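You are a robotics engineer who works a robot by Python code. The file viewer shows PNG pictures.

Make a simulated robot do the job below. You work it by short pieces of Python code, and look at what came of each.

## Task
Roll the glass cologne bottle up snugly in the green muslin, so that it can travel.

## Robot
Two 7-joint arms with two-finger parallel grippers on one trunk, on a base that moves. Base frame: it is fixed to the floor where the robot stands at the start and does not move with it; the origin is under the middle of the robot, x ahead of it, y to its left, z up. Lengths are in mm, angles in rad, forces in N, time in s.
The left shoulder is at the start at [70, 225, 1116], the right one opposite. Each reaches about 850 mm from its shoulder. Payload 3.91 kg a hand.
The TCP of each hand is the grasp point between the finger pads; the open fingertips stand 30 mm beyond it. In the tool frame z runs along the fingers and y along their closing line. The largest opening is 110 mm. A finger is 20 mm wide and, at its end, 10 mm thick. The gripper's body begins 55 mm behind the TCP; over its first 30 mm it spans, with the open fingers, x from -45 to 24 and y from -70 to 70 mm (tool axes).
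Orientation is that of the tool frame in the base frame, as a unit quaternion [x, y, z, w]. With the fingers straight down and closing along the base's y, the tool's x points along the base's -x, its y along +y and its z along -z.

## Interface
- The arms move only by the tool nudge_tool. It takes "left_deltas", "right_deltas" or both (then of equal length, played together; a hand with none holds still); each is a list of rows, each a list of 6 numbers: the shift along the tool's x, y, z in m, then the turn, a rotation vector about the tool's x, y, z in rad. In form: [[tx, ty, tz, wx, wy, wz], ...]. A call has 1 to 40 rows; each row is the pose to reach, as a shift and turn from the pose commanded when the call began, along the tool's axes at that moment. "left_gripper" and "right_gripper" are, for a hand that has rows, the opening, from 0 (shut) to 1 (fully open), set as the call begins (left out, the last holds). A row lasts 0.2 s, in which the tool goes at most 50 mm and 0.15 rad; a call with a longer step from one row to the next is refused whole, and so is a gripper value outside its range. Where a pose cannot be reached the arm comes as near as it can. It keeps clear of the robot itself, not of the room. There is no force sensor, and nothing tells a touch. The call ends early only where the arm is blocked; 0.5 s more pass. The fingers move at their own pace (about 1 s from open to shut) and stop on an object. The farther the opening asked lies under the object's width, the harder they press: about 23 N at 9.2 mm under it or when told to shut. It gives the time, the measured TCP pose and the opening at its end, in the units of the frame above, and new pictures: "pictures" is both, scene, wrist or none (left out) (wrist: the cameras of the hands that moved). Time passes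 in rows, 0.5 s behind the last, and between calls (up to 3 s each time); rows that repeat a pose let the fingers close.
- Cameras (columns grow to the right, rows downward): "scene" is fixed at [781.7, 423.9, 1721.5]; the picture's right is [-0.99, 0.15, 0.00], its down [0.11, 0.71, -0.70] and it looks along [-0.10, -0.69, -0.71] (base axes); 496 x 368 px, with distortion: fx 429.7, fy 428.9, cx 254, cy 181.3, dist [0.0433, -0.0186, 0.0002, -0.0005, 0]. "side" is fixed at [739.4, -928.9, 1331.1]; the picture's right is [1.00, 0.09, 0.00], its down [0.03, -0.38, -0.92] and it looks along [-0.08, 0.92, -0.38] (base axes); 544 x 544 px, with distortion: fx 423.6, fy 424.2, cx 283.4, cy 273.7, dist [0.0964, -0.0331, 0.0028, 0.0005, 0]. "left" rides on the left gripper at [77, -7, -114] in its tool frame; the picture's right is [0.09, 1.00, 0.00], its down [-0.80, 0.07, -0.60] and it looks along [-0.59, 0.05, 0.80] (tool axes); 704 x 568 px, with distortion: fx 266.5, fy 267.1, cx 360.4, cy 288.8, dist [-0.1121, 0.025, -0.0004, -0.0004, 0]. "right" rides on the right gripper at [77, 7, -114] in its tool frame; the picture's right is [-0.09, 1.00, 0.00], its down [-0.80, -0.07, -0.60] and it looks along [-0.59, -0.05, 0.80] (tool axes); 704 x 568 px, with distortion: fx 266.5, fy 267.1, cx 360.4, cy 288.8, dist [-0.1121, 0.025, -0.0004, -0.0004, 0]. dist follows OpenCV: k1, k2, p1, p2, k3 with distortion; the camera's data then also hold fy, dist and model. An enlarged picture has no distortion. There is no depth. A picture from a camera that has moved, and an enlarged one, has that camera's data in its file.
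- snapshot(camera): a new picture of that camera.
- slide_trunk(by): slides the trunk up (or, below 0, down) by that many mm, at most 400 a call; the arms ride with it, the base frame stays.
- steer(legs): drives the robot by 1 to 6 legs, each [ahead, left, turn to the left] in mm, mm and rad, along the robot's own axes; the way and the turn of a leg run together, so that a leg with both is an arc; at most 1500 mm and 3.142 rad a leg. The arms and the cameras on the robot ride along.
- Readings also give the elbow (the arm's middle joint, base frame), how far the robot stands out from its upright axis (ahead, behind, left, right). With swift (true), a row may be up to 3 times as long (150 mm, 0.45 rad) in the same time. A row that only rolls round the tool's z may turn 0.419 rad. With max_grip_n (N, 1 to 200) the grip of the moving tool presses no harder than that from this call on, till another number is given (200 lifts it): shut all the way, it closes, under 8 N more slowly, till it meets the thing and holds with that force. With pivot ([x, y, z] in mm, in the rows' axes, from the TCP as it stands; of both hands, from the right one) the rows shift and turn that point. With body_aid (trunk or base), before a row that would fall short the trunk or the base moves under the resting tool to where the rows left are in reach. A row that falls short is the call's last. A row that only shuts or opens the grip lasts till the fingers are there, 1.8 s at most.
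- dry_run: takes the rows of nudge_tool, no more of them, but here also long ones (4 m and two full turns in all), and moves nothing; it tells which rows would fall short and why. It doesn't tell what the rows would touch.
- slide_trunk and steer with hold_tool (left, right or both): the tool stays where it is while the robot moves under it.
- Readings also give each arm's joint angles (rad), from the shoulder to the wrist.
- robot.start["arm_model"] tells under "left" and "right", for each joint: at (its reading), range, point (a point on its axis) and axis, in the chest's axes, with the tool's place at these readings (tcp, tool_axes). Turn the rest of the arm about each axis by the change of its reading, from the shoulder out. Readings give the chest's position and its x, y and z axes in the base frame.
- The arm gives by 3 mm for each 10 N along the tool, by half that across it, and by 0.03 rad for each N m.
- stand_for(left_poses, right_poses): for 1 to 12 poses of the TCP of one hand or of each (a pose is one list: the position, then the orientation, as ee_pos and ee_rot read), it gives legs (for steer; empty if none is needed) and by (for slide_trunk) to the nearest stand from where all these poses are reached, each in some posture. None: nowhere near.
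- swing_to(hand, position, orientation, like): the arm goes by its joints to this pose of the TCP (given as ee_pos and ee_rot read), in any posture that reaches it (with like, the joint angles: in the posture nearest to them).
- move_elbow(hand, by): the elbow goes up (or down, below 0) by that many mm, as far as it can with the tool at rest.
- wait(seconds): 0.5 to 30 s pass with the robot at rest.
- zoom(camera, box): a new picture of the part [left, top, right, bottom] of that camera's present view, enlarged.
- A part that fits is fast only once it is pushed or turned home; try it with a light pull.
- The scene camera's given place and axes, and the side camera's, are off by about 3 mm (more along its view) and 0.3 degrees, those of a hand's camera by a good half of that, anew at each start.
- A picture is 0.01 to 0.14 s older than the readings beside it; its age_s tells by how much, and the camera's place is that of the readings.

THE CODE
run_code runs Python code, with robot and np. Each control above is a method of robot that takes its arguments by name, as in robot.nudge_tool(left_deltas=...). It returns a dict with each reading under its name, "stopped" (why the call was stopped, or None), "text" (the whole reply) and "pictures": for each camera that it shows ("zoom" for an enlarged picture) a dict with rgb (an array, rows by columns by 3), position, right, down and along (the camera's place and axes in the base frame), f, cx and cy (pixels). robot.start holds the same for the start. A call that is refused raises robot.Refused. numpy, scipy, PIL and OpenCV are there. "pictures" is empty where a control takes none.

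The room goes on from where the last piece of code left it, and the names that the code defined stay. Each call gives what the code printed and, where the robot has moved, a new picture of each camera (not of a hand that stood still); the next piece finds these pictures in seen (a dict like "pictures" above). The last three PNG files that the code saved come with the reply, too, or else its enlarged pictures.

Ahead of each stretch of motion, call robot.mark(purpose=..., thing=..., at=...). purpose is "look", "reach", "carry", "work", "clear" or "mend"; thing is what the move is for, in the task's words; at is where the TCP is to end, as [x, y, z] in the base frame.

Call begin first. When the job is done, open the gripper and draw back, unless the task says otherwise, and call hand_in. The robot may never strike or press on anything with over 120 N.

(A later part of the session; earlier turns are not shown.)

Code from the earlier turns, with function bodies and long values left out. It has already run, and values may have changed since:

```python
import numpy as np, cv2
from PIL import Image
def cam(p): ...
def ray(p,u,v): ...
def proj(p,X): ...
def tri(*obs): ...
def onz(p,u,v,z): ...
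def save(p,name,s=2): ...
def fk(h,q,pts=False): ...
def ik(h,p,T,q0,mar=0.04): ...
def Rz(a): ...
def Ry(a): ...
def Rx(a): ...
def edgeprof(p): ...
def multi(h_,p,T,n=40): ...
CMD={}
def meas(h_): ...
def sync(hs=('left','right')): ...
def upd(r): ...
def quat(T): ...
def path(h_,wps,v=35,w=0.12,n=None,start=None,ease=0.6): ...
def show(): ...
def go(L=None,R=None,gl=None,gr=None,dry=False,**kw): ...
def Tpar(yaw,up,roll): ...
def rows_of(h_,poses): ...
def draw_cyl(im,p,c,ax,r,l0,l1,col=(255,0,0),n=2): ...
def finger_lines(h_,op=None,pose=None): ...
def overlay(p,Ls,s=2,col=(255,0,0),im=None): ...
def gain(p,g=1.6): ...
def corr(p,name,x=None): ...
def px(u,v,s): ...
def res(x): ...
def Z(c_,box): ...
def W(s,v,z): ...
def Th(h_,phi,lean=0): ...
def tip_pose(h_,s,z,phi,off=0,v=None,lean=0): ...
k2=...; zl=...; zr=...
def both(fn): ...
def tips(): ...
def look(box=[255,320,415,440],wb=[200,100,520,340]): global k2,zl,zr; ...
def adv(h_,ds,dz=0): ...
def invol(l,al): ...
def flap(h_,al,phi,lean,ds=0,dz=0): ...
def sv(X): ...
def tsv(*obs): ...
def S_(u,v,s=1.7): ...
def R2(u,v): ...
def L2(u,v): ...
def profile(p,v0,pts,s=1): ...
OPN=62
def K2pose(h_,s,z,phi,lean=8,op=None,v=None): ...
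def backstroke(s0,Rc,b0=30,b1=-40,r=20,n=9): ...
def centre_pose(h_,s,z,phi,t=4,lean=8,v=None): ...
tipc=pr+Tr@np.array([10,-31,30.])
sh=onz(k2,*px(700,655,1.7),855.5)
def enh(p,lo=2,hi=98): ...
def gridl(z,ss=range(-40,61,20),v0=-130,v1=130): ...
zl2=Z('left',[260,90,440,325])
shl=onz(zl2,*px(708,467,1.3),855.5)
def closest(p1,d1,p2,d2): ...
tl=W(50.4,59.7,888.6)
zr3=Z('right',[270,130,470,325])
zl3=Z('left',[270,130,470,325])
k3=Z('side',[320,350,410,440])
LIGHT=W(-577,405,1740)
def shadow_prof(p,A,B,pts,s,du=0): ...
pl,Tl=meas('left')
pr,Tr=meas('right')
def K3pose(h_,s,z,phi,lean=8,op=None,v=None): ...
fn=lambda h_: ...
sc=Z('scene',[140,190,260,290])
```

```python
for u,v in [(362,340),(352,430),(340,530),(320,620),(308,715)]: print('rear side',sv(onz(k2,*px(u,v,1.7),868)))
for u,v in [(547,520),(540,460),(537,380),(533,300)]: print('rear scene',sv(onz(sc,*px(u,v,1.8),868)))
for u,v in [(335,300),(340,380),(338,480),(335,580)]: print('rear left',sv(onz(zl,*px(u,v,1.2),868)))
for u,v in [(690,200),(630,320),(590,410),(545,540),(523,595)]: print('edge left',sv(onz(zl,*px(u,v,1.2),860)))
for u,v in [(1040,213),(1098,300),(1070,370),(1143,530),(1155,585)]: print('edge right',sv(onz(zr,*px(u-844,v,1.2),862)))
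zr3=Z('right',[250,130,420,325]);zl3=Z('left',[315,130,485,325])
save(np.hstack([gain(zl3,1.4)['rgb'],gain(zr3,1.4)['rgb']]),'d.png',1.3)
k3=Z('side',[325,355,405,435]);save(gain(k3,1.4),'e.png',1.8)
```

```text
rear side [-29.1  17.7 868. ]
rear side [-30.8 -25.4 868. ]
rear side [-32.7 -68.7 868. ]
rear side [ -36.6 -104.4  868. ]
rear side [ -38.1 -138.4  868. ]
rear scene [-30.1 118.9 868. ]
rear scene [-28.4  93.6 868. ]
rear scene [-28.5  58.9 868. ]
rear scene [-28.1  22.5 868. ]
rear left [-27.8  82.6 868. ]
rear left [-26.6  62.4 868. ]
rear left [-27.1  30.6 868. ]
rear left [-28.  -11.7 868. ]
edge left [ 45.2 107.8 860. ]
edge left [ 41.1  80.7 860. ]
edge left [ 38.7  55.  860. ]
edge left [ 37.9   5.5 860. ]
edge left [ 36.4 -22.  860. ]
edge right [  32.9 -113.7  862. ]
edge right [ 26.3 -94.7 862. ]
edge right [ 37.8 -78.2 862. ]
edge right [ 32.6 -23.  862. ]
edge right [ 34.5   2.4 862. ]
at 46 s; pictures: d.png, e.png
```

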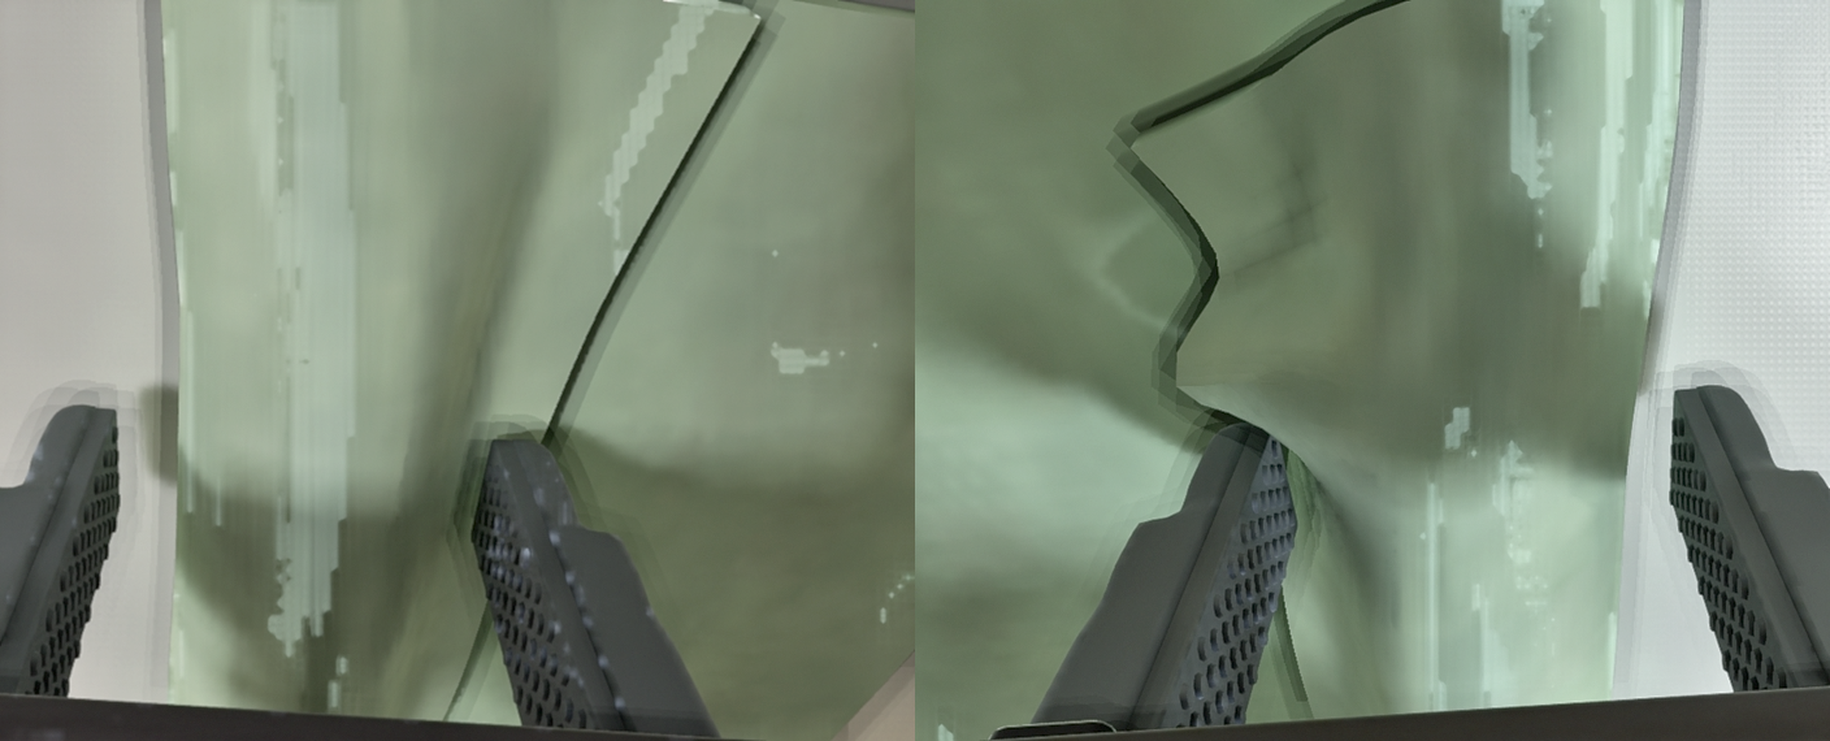

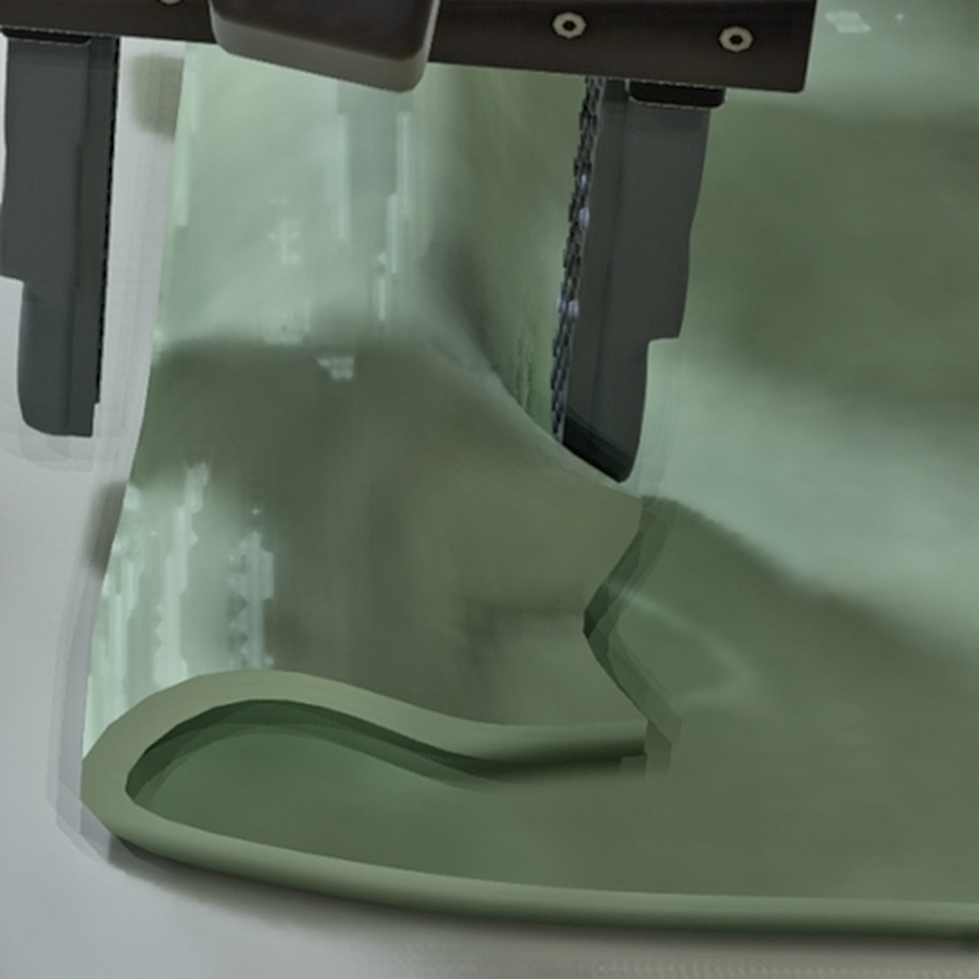

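```python
SB=-12.0
fn=lambda h_:[centre_pose(h_,s_+(1 if h_=='right' else 0.5),871+(1 if h_=='right' else 0),0,t=4.5) for s_ in (-10,SB,SB,SB,SB)]
robot.mark(purpose='work',thing='green muslin',at=fn('left')[-1][0].tolist())
r=go(**both(fn),gl=20,gr=20,max_grip_n=14)
tips();look([285,320,425,440]);sc=Z('scene',[140,190,260,290]);save(sc,'f.png',1.8)
```

```text
left [ 802.2 -207.1  896.4] err [-1.1 -0.2  0.1] [ 0.006 -0.006  0.007] open 37.1 q [ 2.04  0.35 -2.05  1.7  -1.07  0.43  1.33] elb [645.0, 64.0, 1241.5]
right [ 795.9 -322.8  896.7] err [-1.9 -0.9 -0.6] [-0.005 -0.    -0.004] open 37.6 q [ 2.11  0.44 -2.13  1.79 -1.02  0.43  1.41] elb [627.7, -582.4, 1248.6]
t 47.3 chest [317.7, -247.6, 1116.5] stopped None
left rear pad tip s,v,z [-31.   49.2 866.6] front [  6.1  49.5 866.8]
right rear pad tip s,v,z [-31.6 -58.5 867. ] front [  6.  -58.6 867. ]
at 47 s; pictures: scene, right, left, side, d.png, e.png, f.png
```

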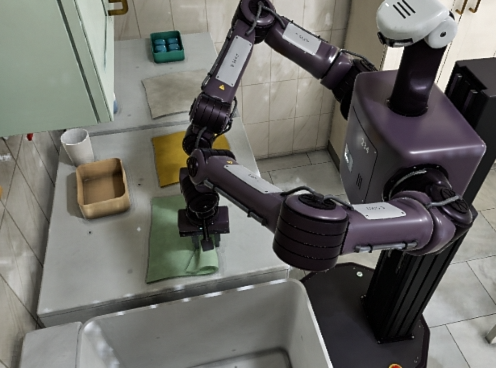

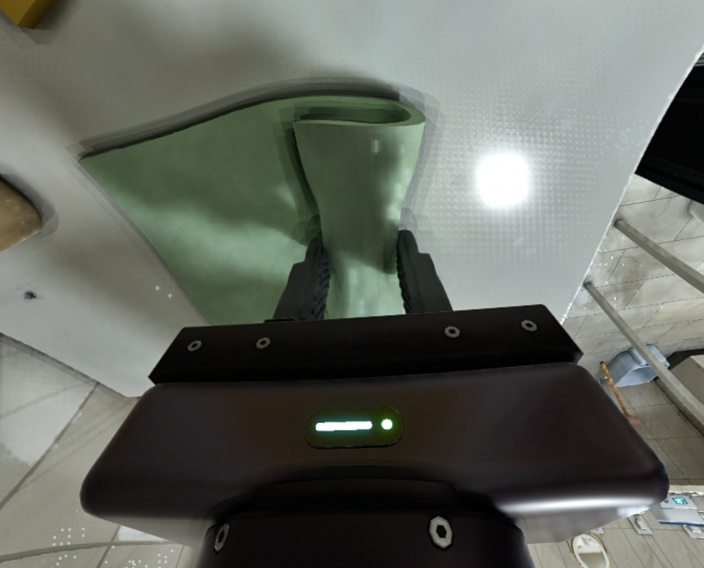

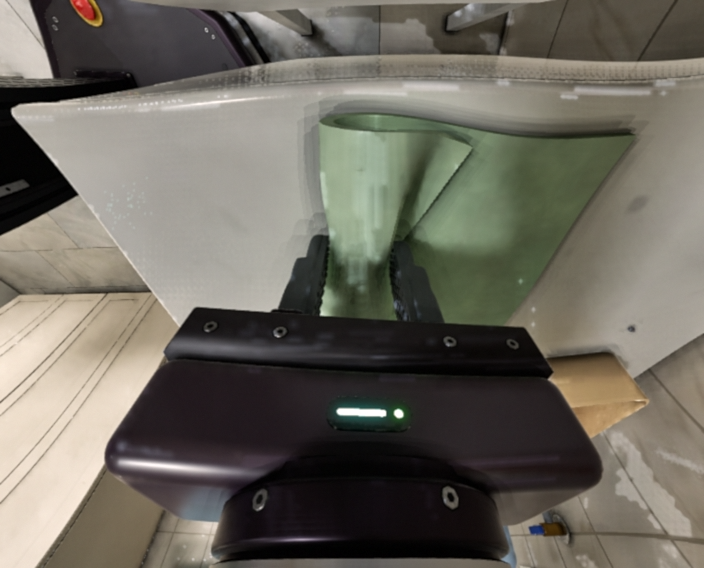

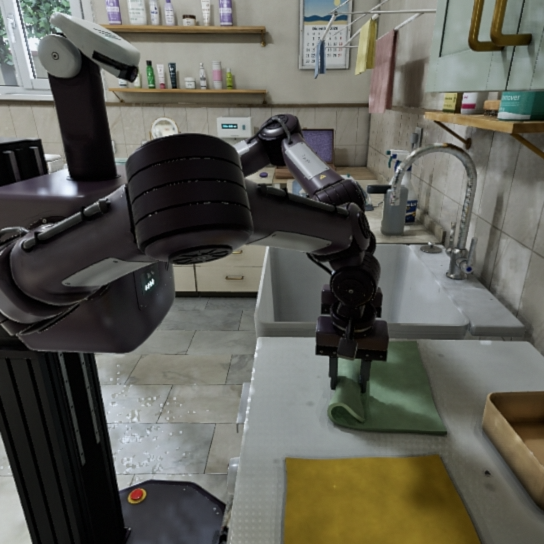

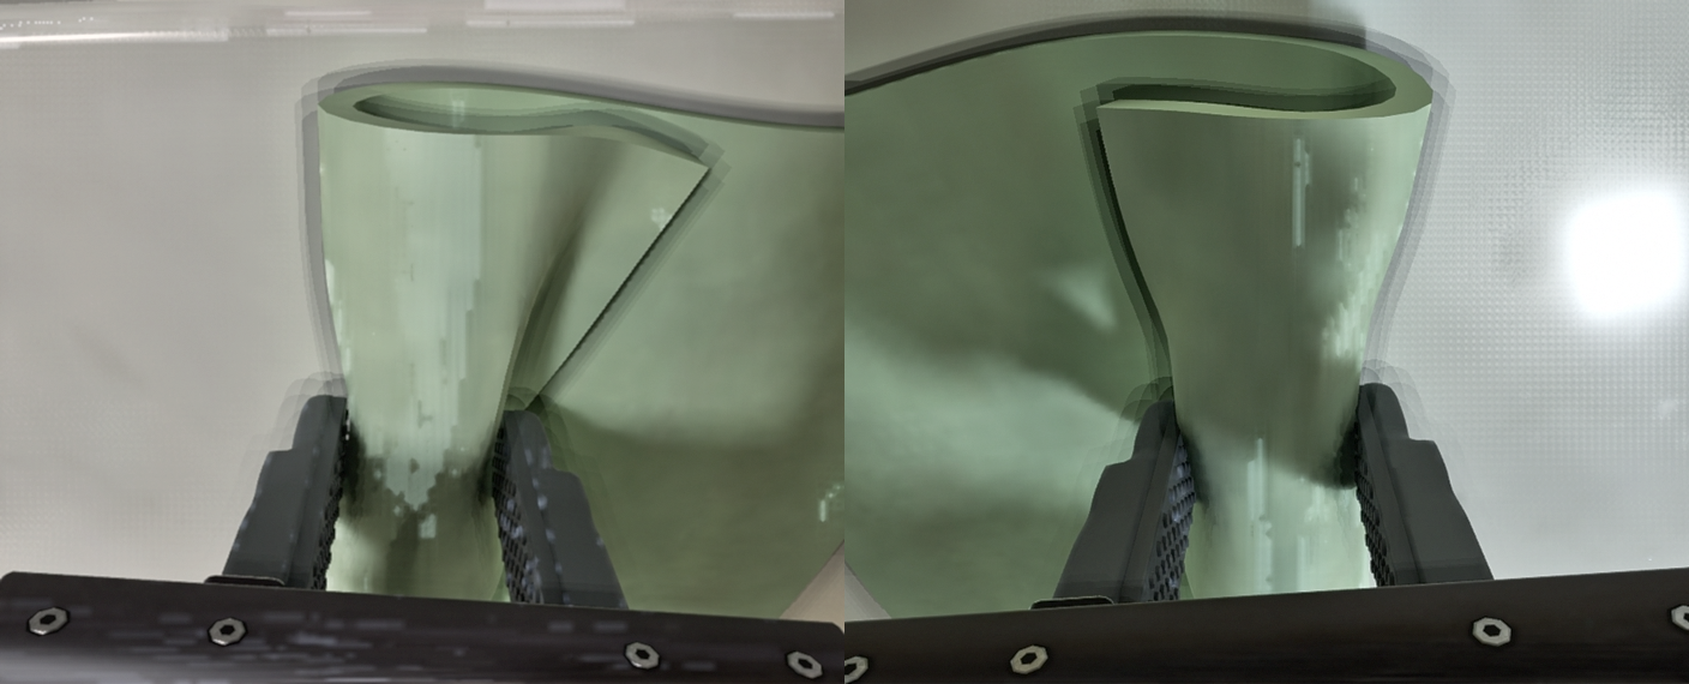

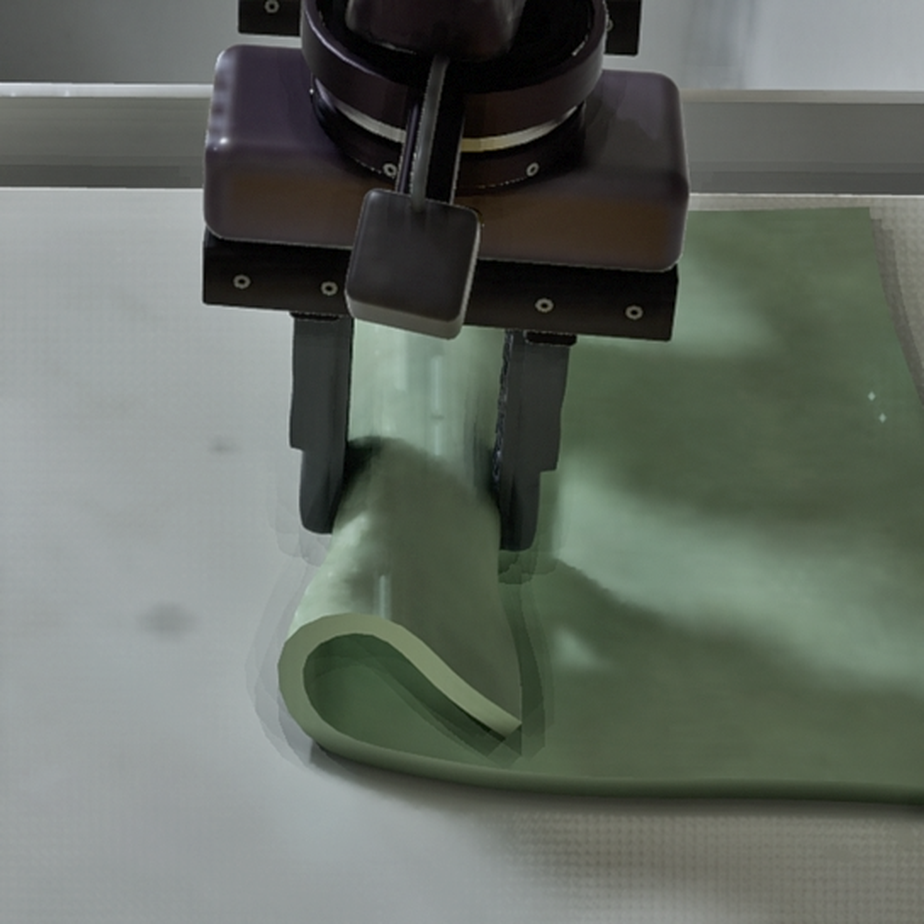

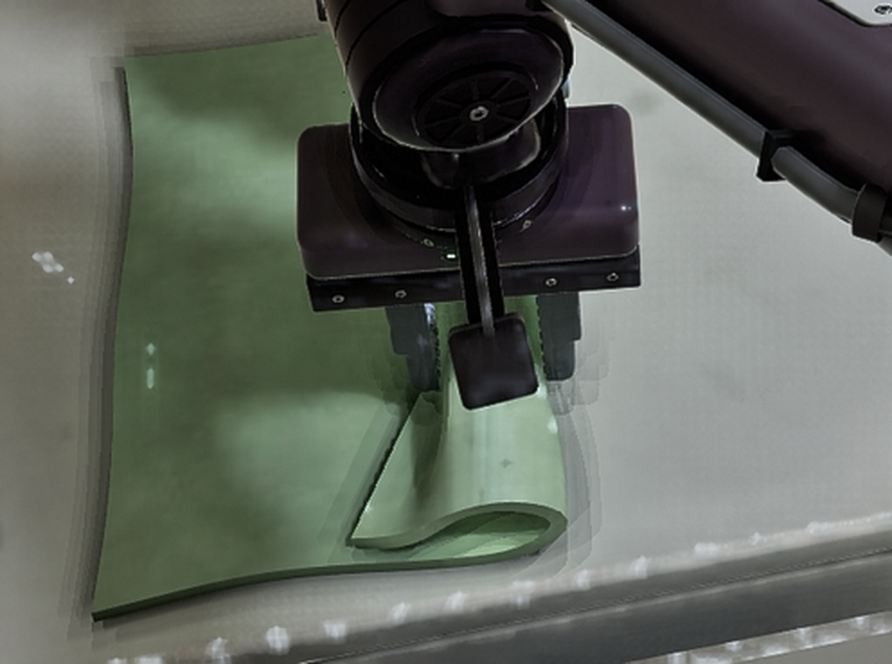

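```python
OFF={'left':(0.5,0),'right':(1.0,1.0)}
def hold(h_,s,z,phi,t=4.5,lean=8): return centre_pose(h_,s+OFF[h_][0],z+OFF[h_][1],phi,t=t,lean=lean)
fn=lambda h_:[hold(h_,s_,z_,ph) for s_,z_,ph in [(-12,876,0),(-11,884,1),(-9,890,3),(-8,893,5)]]
robot.mark(purpose='work',thing='green muslin',at=fn('left')[-1][0].tolist())
r=go(**both(fn))
tips();look([285,320,425,440]);sc=Z('scene',[140,190,260,290]);save(sc,'f.png',1.8)
```

```text
left [ 809.7 -209.   918. ] err [ 0.2 -1.8 -0.2] [ 0.002 -0.005  0.01 ] open 36.6 q [ 2.06  0.31 -2.04  1.59 -1.13  0.58  1.26] elb [645.4, 53.4, 1245.9]
right [ 802.6 -323.2  917.7] err [-1.4 -1.  -1.5] [ 0.001 -0.003 -0.003] open 36.9 q [ 2.13  0.41 -2.12  1.69 -1.07  0.58  1.35] elb [628.4, -574.2, 1254.7]
t 48.6 chest [318.1, -247.8, 1116.5] stopped None
left rear pad tip s,v,z [-25.7  47.5 889.9] front [ 10.8  47.8 886.9]
right rear pad tip s,v,z [-27.  -58.3 889.7] front [  9.7 -58.4 886.5]
at 49 s; pictures: scene, right, left, side, d.png, e.png, f.png
```

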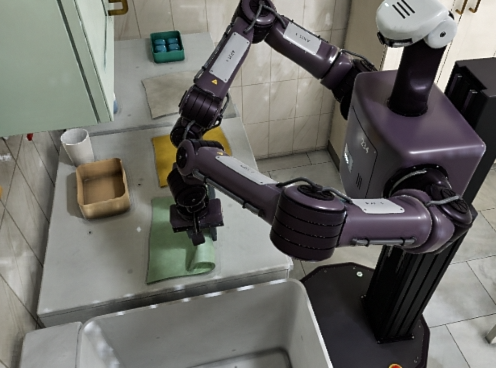

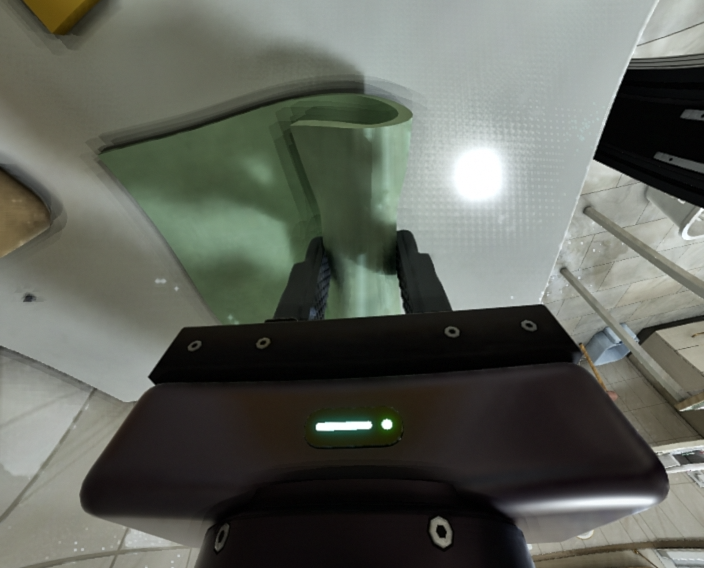

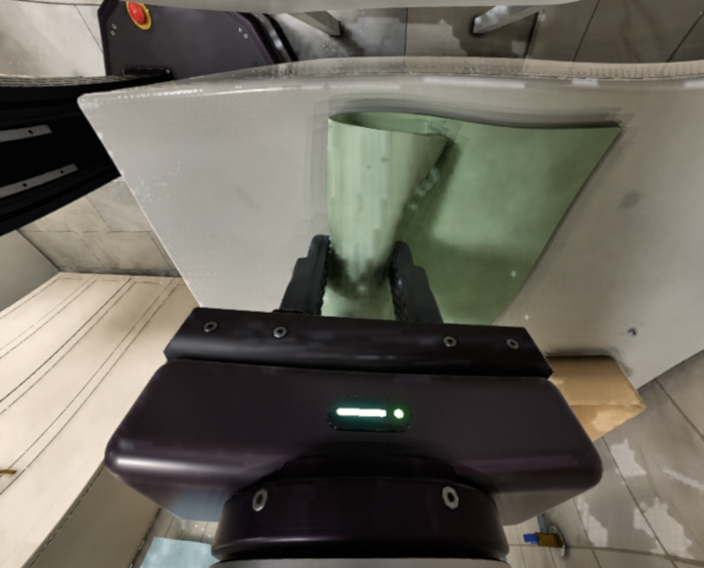

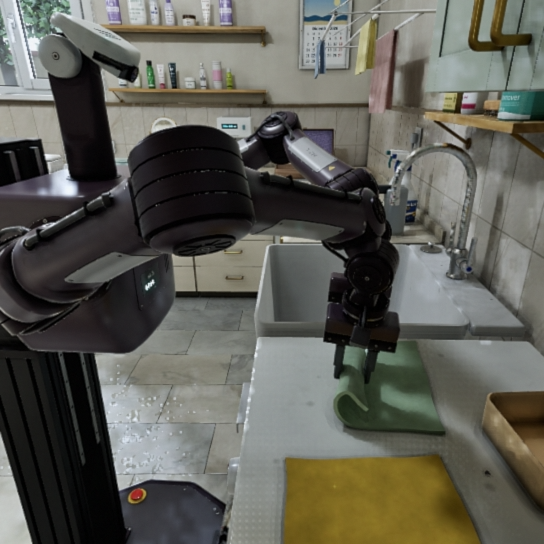

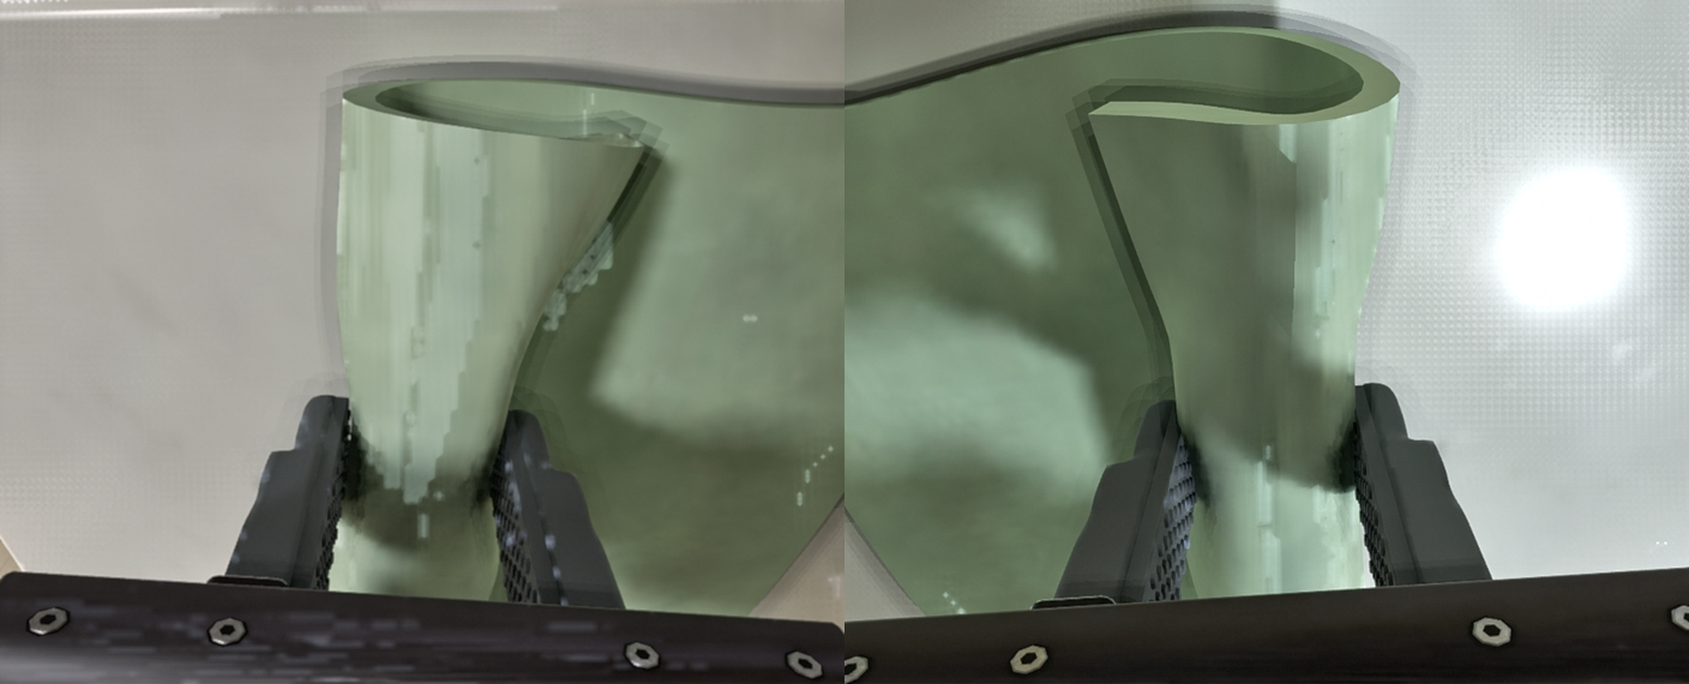

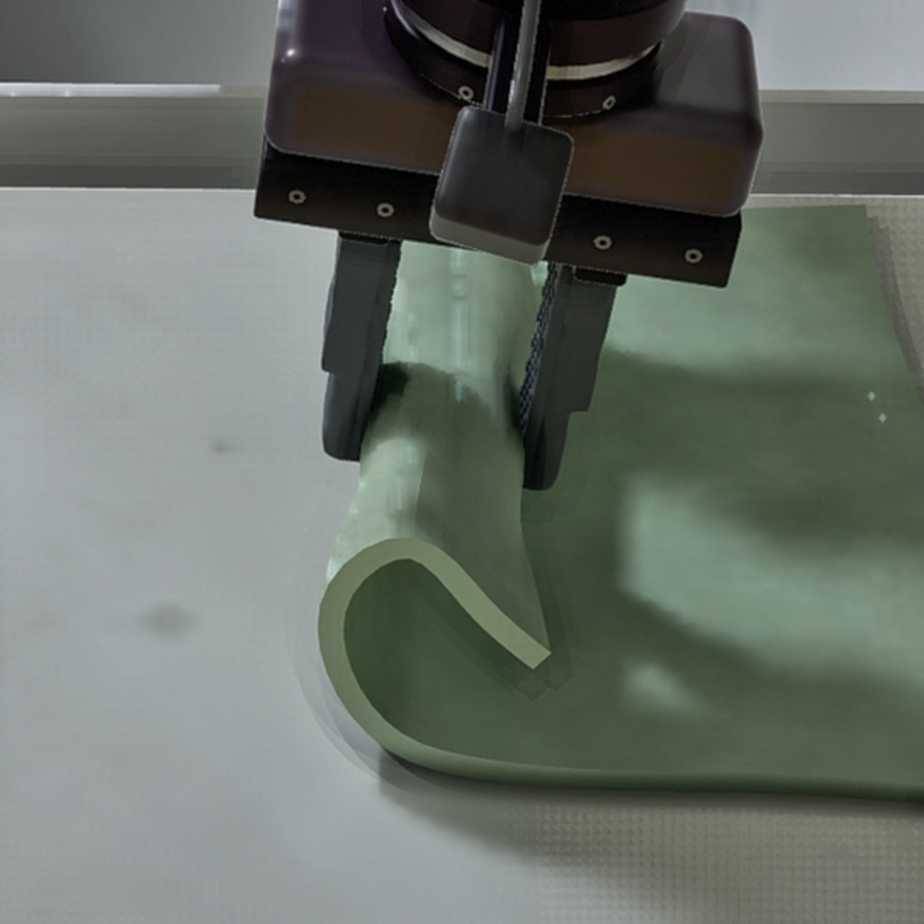

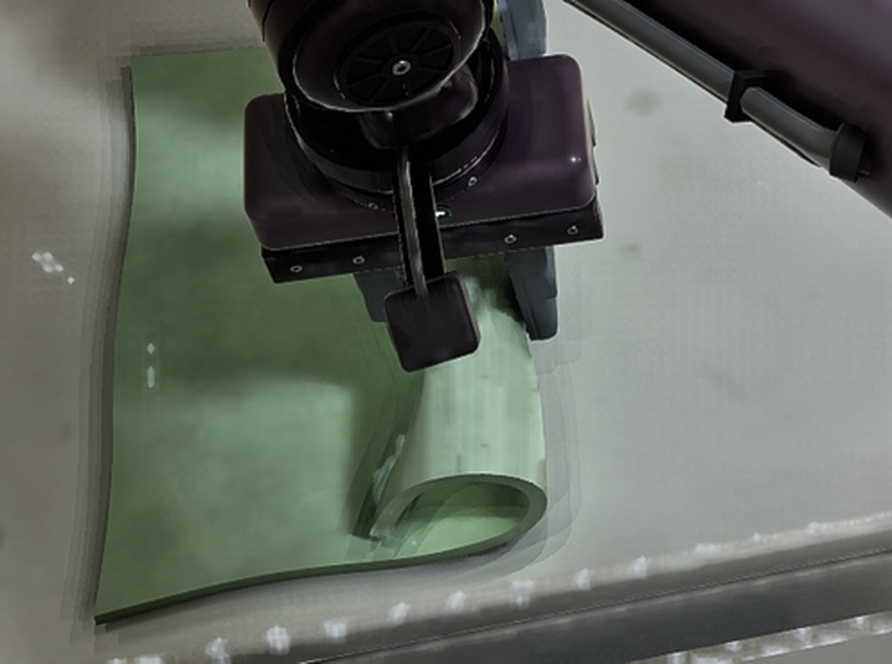

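```python
seq=[(-7.5,894,11),(-7,894,18),(-6.5,893,25),(-6,890,30),(-5.5,885,33),(-5,881,34),(-5,878.5,34)]
fn=lambda h_:[hold(h_,*x) for x in seq]
r=go(**both(fn),dry=True)
if 'every row is in reach' in r['text']:
    robot.mark(purpose='work',thing='green muslin',at=fn('left')[-1][0].tolist())
    r=go(**both(fn))
    tips();look([285,320,425,440]);sc=Z('scene',[140,190,260,290]);save(sc,'f.png',1.8)
```

```text
left hand would fall short: row 6, 7 (row 6: joint 3 at its end (1 is at the shoulder); short by 5.0 mm and 0.017 rad; the last pose is in reach with the trunk moved by -200.0 mm; with body_aid the robot looks for a place from which the rows are in reach)
at 49 s; pictures: scene, side
```

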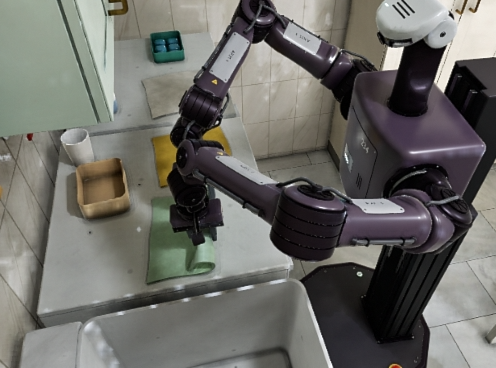

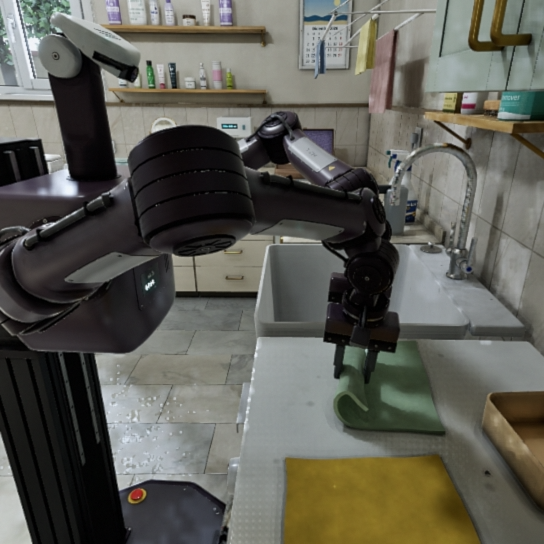

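```python
seq=[(-7.5,894,11),(-7,894,18),(-7,893,25),(-7,890,29),(-6.5,885,31),(-6,880.5,31),(-6,878,31)]
fn=lambda h_:[hold(h_,*x) for x in seq]
r=go(**both(fn),dry=True)
if 'every row is in reach' in r['text']:
    robot.mark(purpose='work',thing='green muslin',at=fn('left')[-1][0].tolist())
    r=go(**both(fn))
    tips();look([285,320,425,440]);sc=Z('scene',[140,190,260,290]);save(sc,'f.png',1.8)
```

```text
every row is in reach
left [ 822.  -209.8  899.7] err [-0.3 -1.9  0.1] [ 0.005 -0.005  0.002] open 36.6 q [ 1.99 -0.1  -2.49  1.04 -1.14  1.36  0.99] elb [661.9, -61.9, 1224.3]
right [ 815.5 -323.8  899.8] err [-1.3 -0.9 -0.8] [-0.003  0.004 -0.001] open 36.8 q [ 2.    0.07 -2.4   1.16 -1.2   1.24  1.02] elb [661.8, -481.8, 1228.6]
t 50.8 chest [318.7, -247.6, 1116.1] stopped None
left rear pad tip s,v,z [-23.6  47.5 883.5] front [  7.9  47.7 864.8]
right rear pad tip s,v,z [-24.4 -58.4 883.9] front [  7.1 -58.5 864.8]
at 51 s; pictures: scene, right, left, side, d.png, e.png, f.png
```

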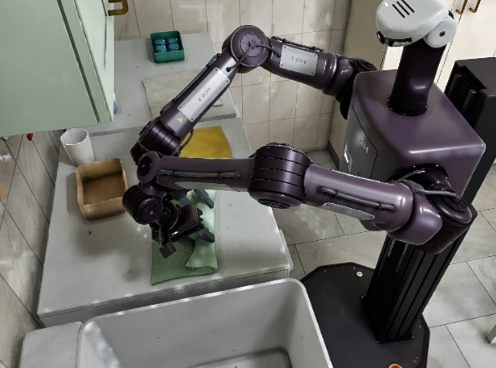

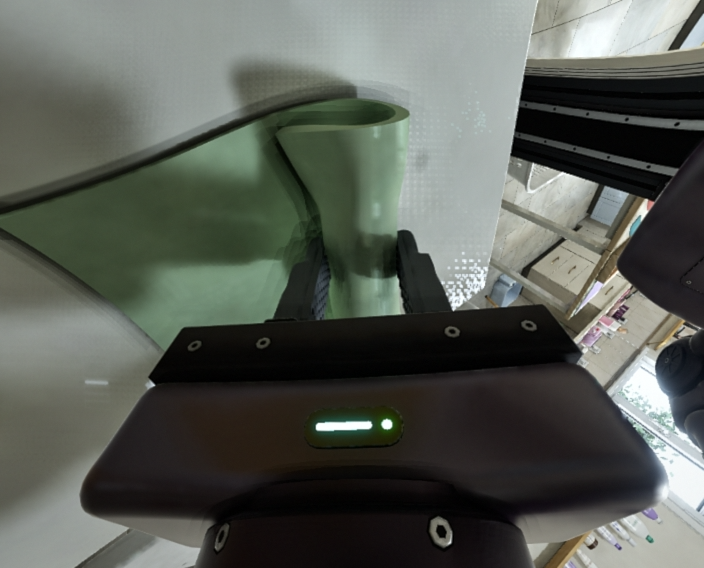

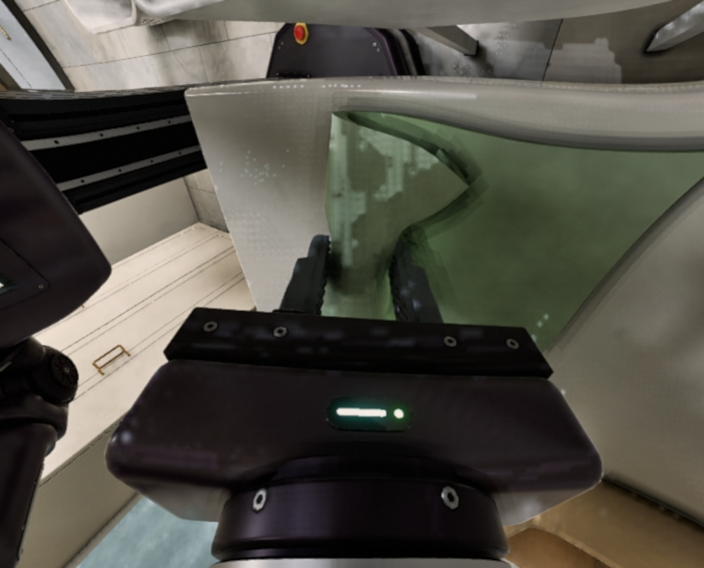

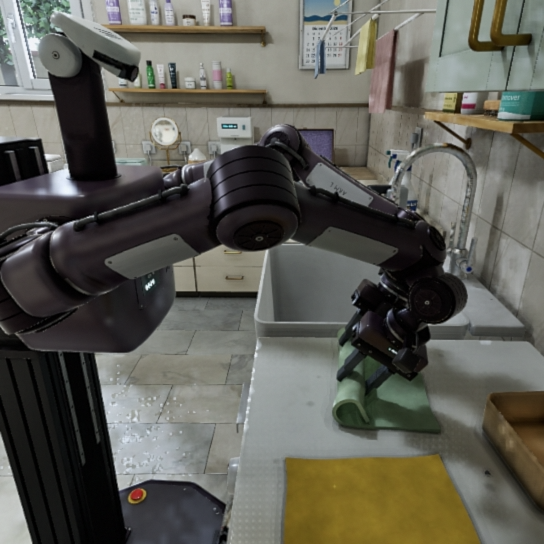

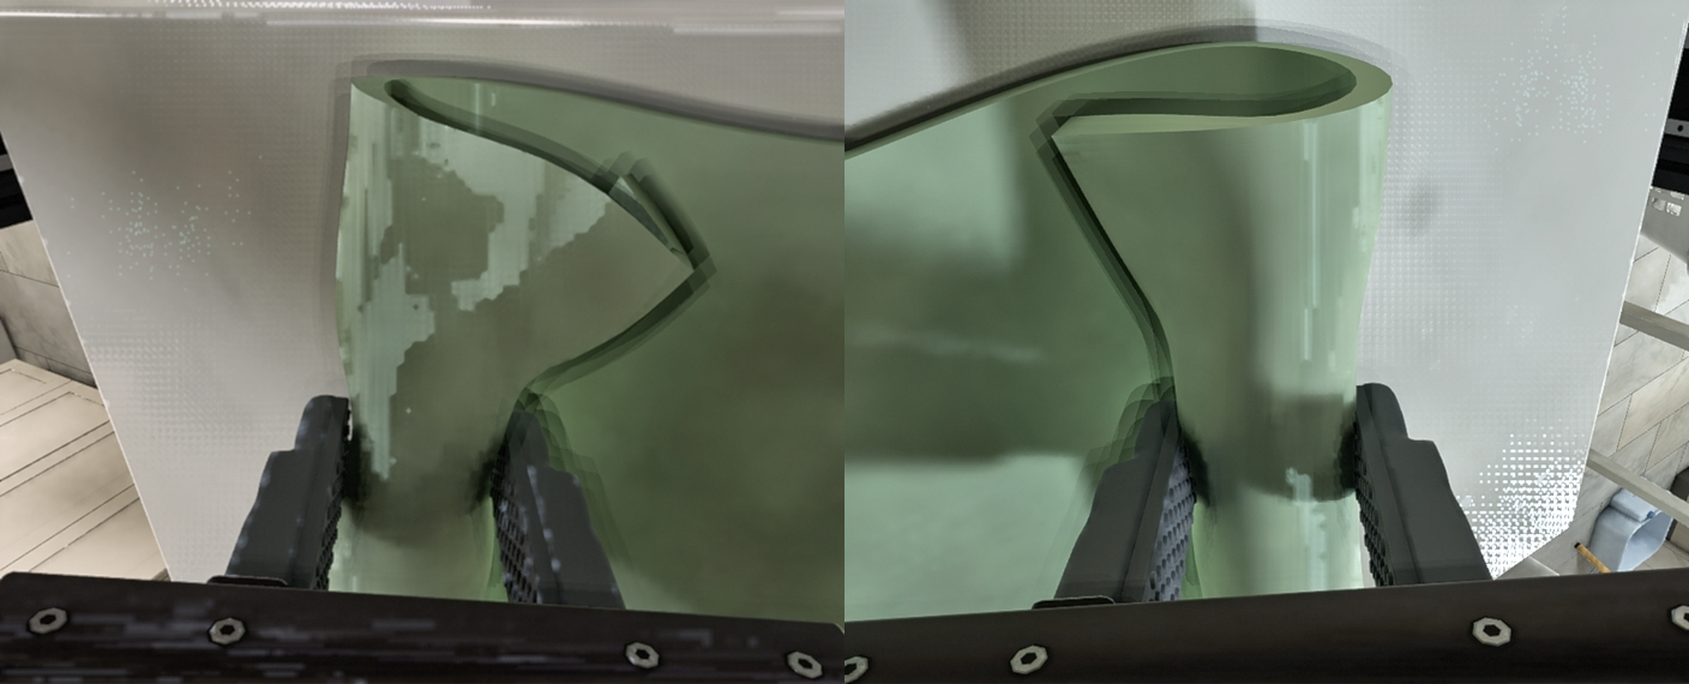

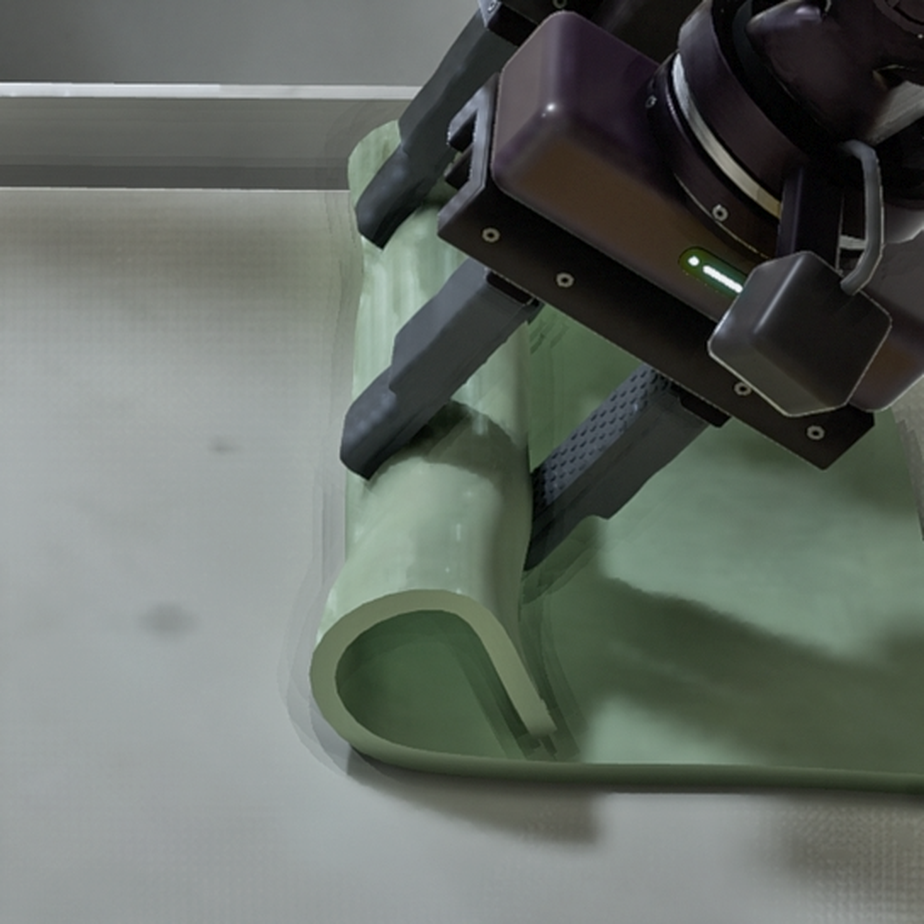

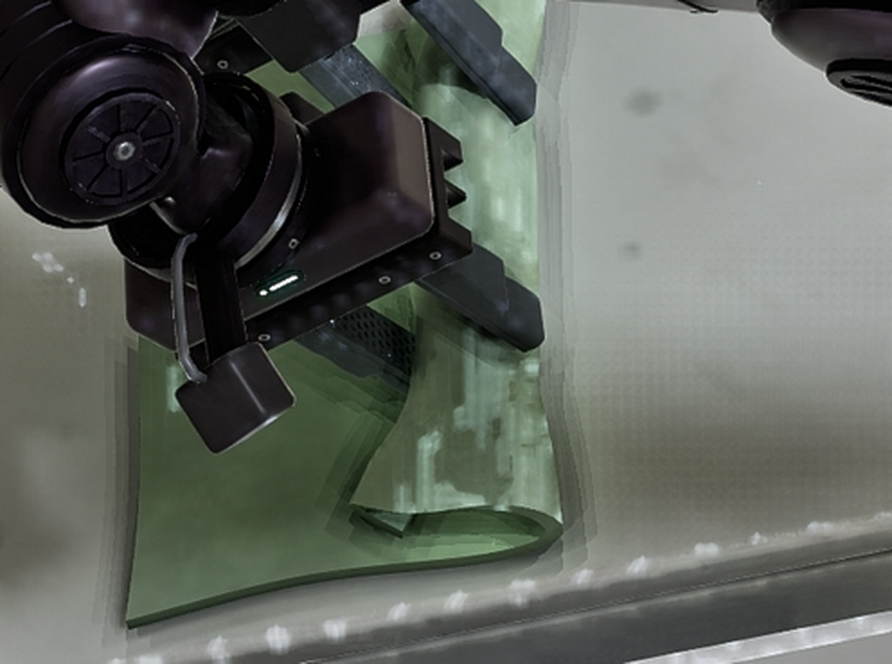

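```python
def regrip_path(h_,s,z,ph0,ph1,t=4.5):
    n=int(np.ceil(abs(ph1-ph0)/7.8))+1
    vel=np.minimum(1,np.minimum(np.arange(n)+0.6,(n-np.arange(n)-0.4))/1.0);u_=np.cumsum(vel)/vel.sum()
    return [hold(h_,s,z,ph0+(ph1-ph0)*x,t=4.5+(t-4.5)*x) for x in u_]
PRr=regrip_path('right',-6,878,31,-31,5.5)
r=go(R=PRr,dry=True)
if 'every row is in reach' in r['text']:
    robot.mark(purpose='work',thing='green muslin',at=PRr[-1][0].tolist())
    r=go(R=[CMD['right']],gr=49)
    r=go(R=PRr,gr=57)
    tips();look([285,320,425,440]);sc=Z('scene',[140,190,260,290]);save(sc,'f.png',1.8)
```

```text
every row is in reach
left [ 821.2 -209.4  899.2] err [-1.1 -1.5 -0.4] [ 0.005 -0.003  0.005] open 36.5 q [ 1.99 -0.1  -2.49  1.04 -1.14  1.36  0.99] elb [661.9, -61.9, 1224.3]
right [ 815.2 -323.3  899.5] err [-1.6 -0.4 -1.1] [-0.001  0.003 -0.001] open 49.1 q [ 2.    0.07 -2.4   1.16 -1.2   1.24  1.02] elb [661.5, -479.2, 1230.4]
t 51.9 chest [318.8, -247.6, 1116.0] stopped None
left [ 821.3 -209.2  899.3] err [-1.  -1.3 -0.3] [ 0.006 -0.004  0.006] open 36.6 q [ 2.   -0.1  -2.49  1.04 -1.14  1.36  0.99] elb [663.5, -64.5, 1222.7]
right [ 790.1 -322.5  899.9] err [-1.2 -1.1  0.1] [-0.004 -0.001 -0.002] open 57.0 q [ 2.17  0.5  -2.14  2.17 -0.97 -0.26  1.61] elb [612.4, -599.2, 1258.9]
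t 54.2 chest [317.8, -247.9, 1115.0] stopped None
left rear pad tip s,v,z [-24.3  48.  883.1] front [  7.1  48.3 864.4]
right rear pad tip s,v,z [-27.7 -58.5 859.7] front [ 21.1 -58.5 889.1]
at 54 s; pictures: scene, right, side, d.png, e.png, f.png
```

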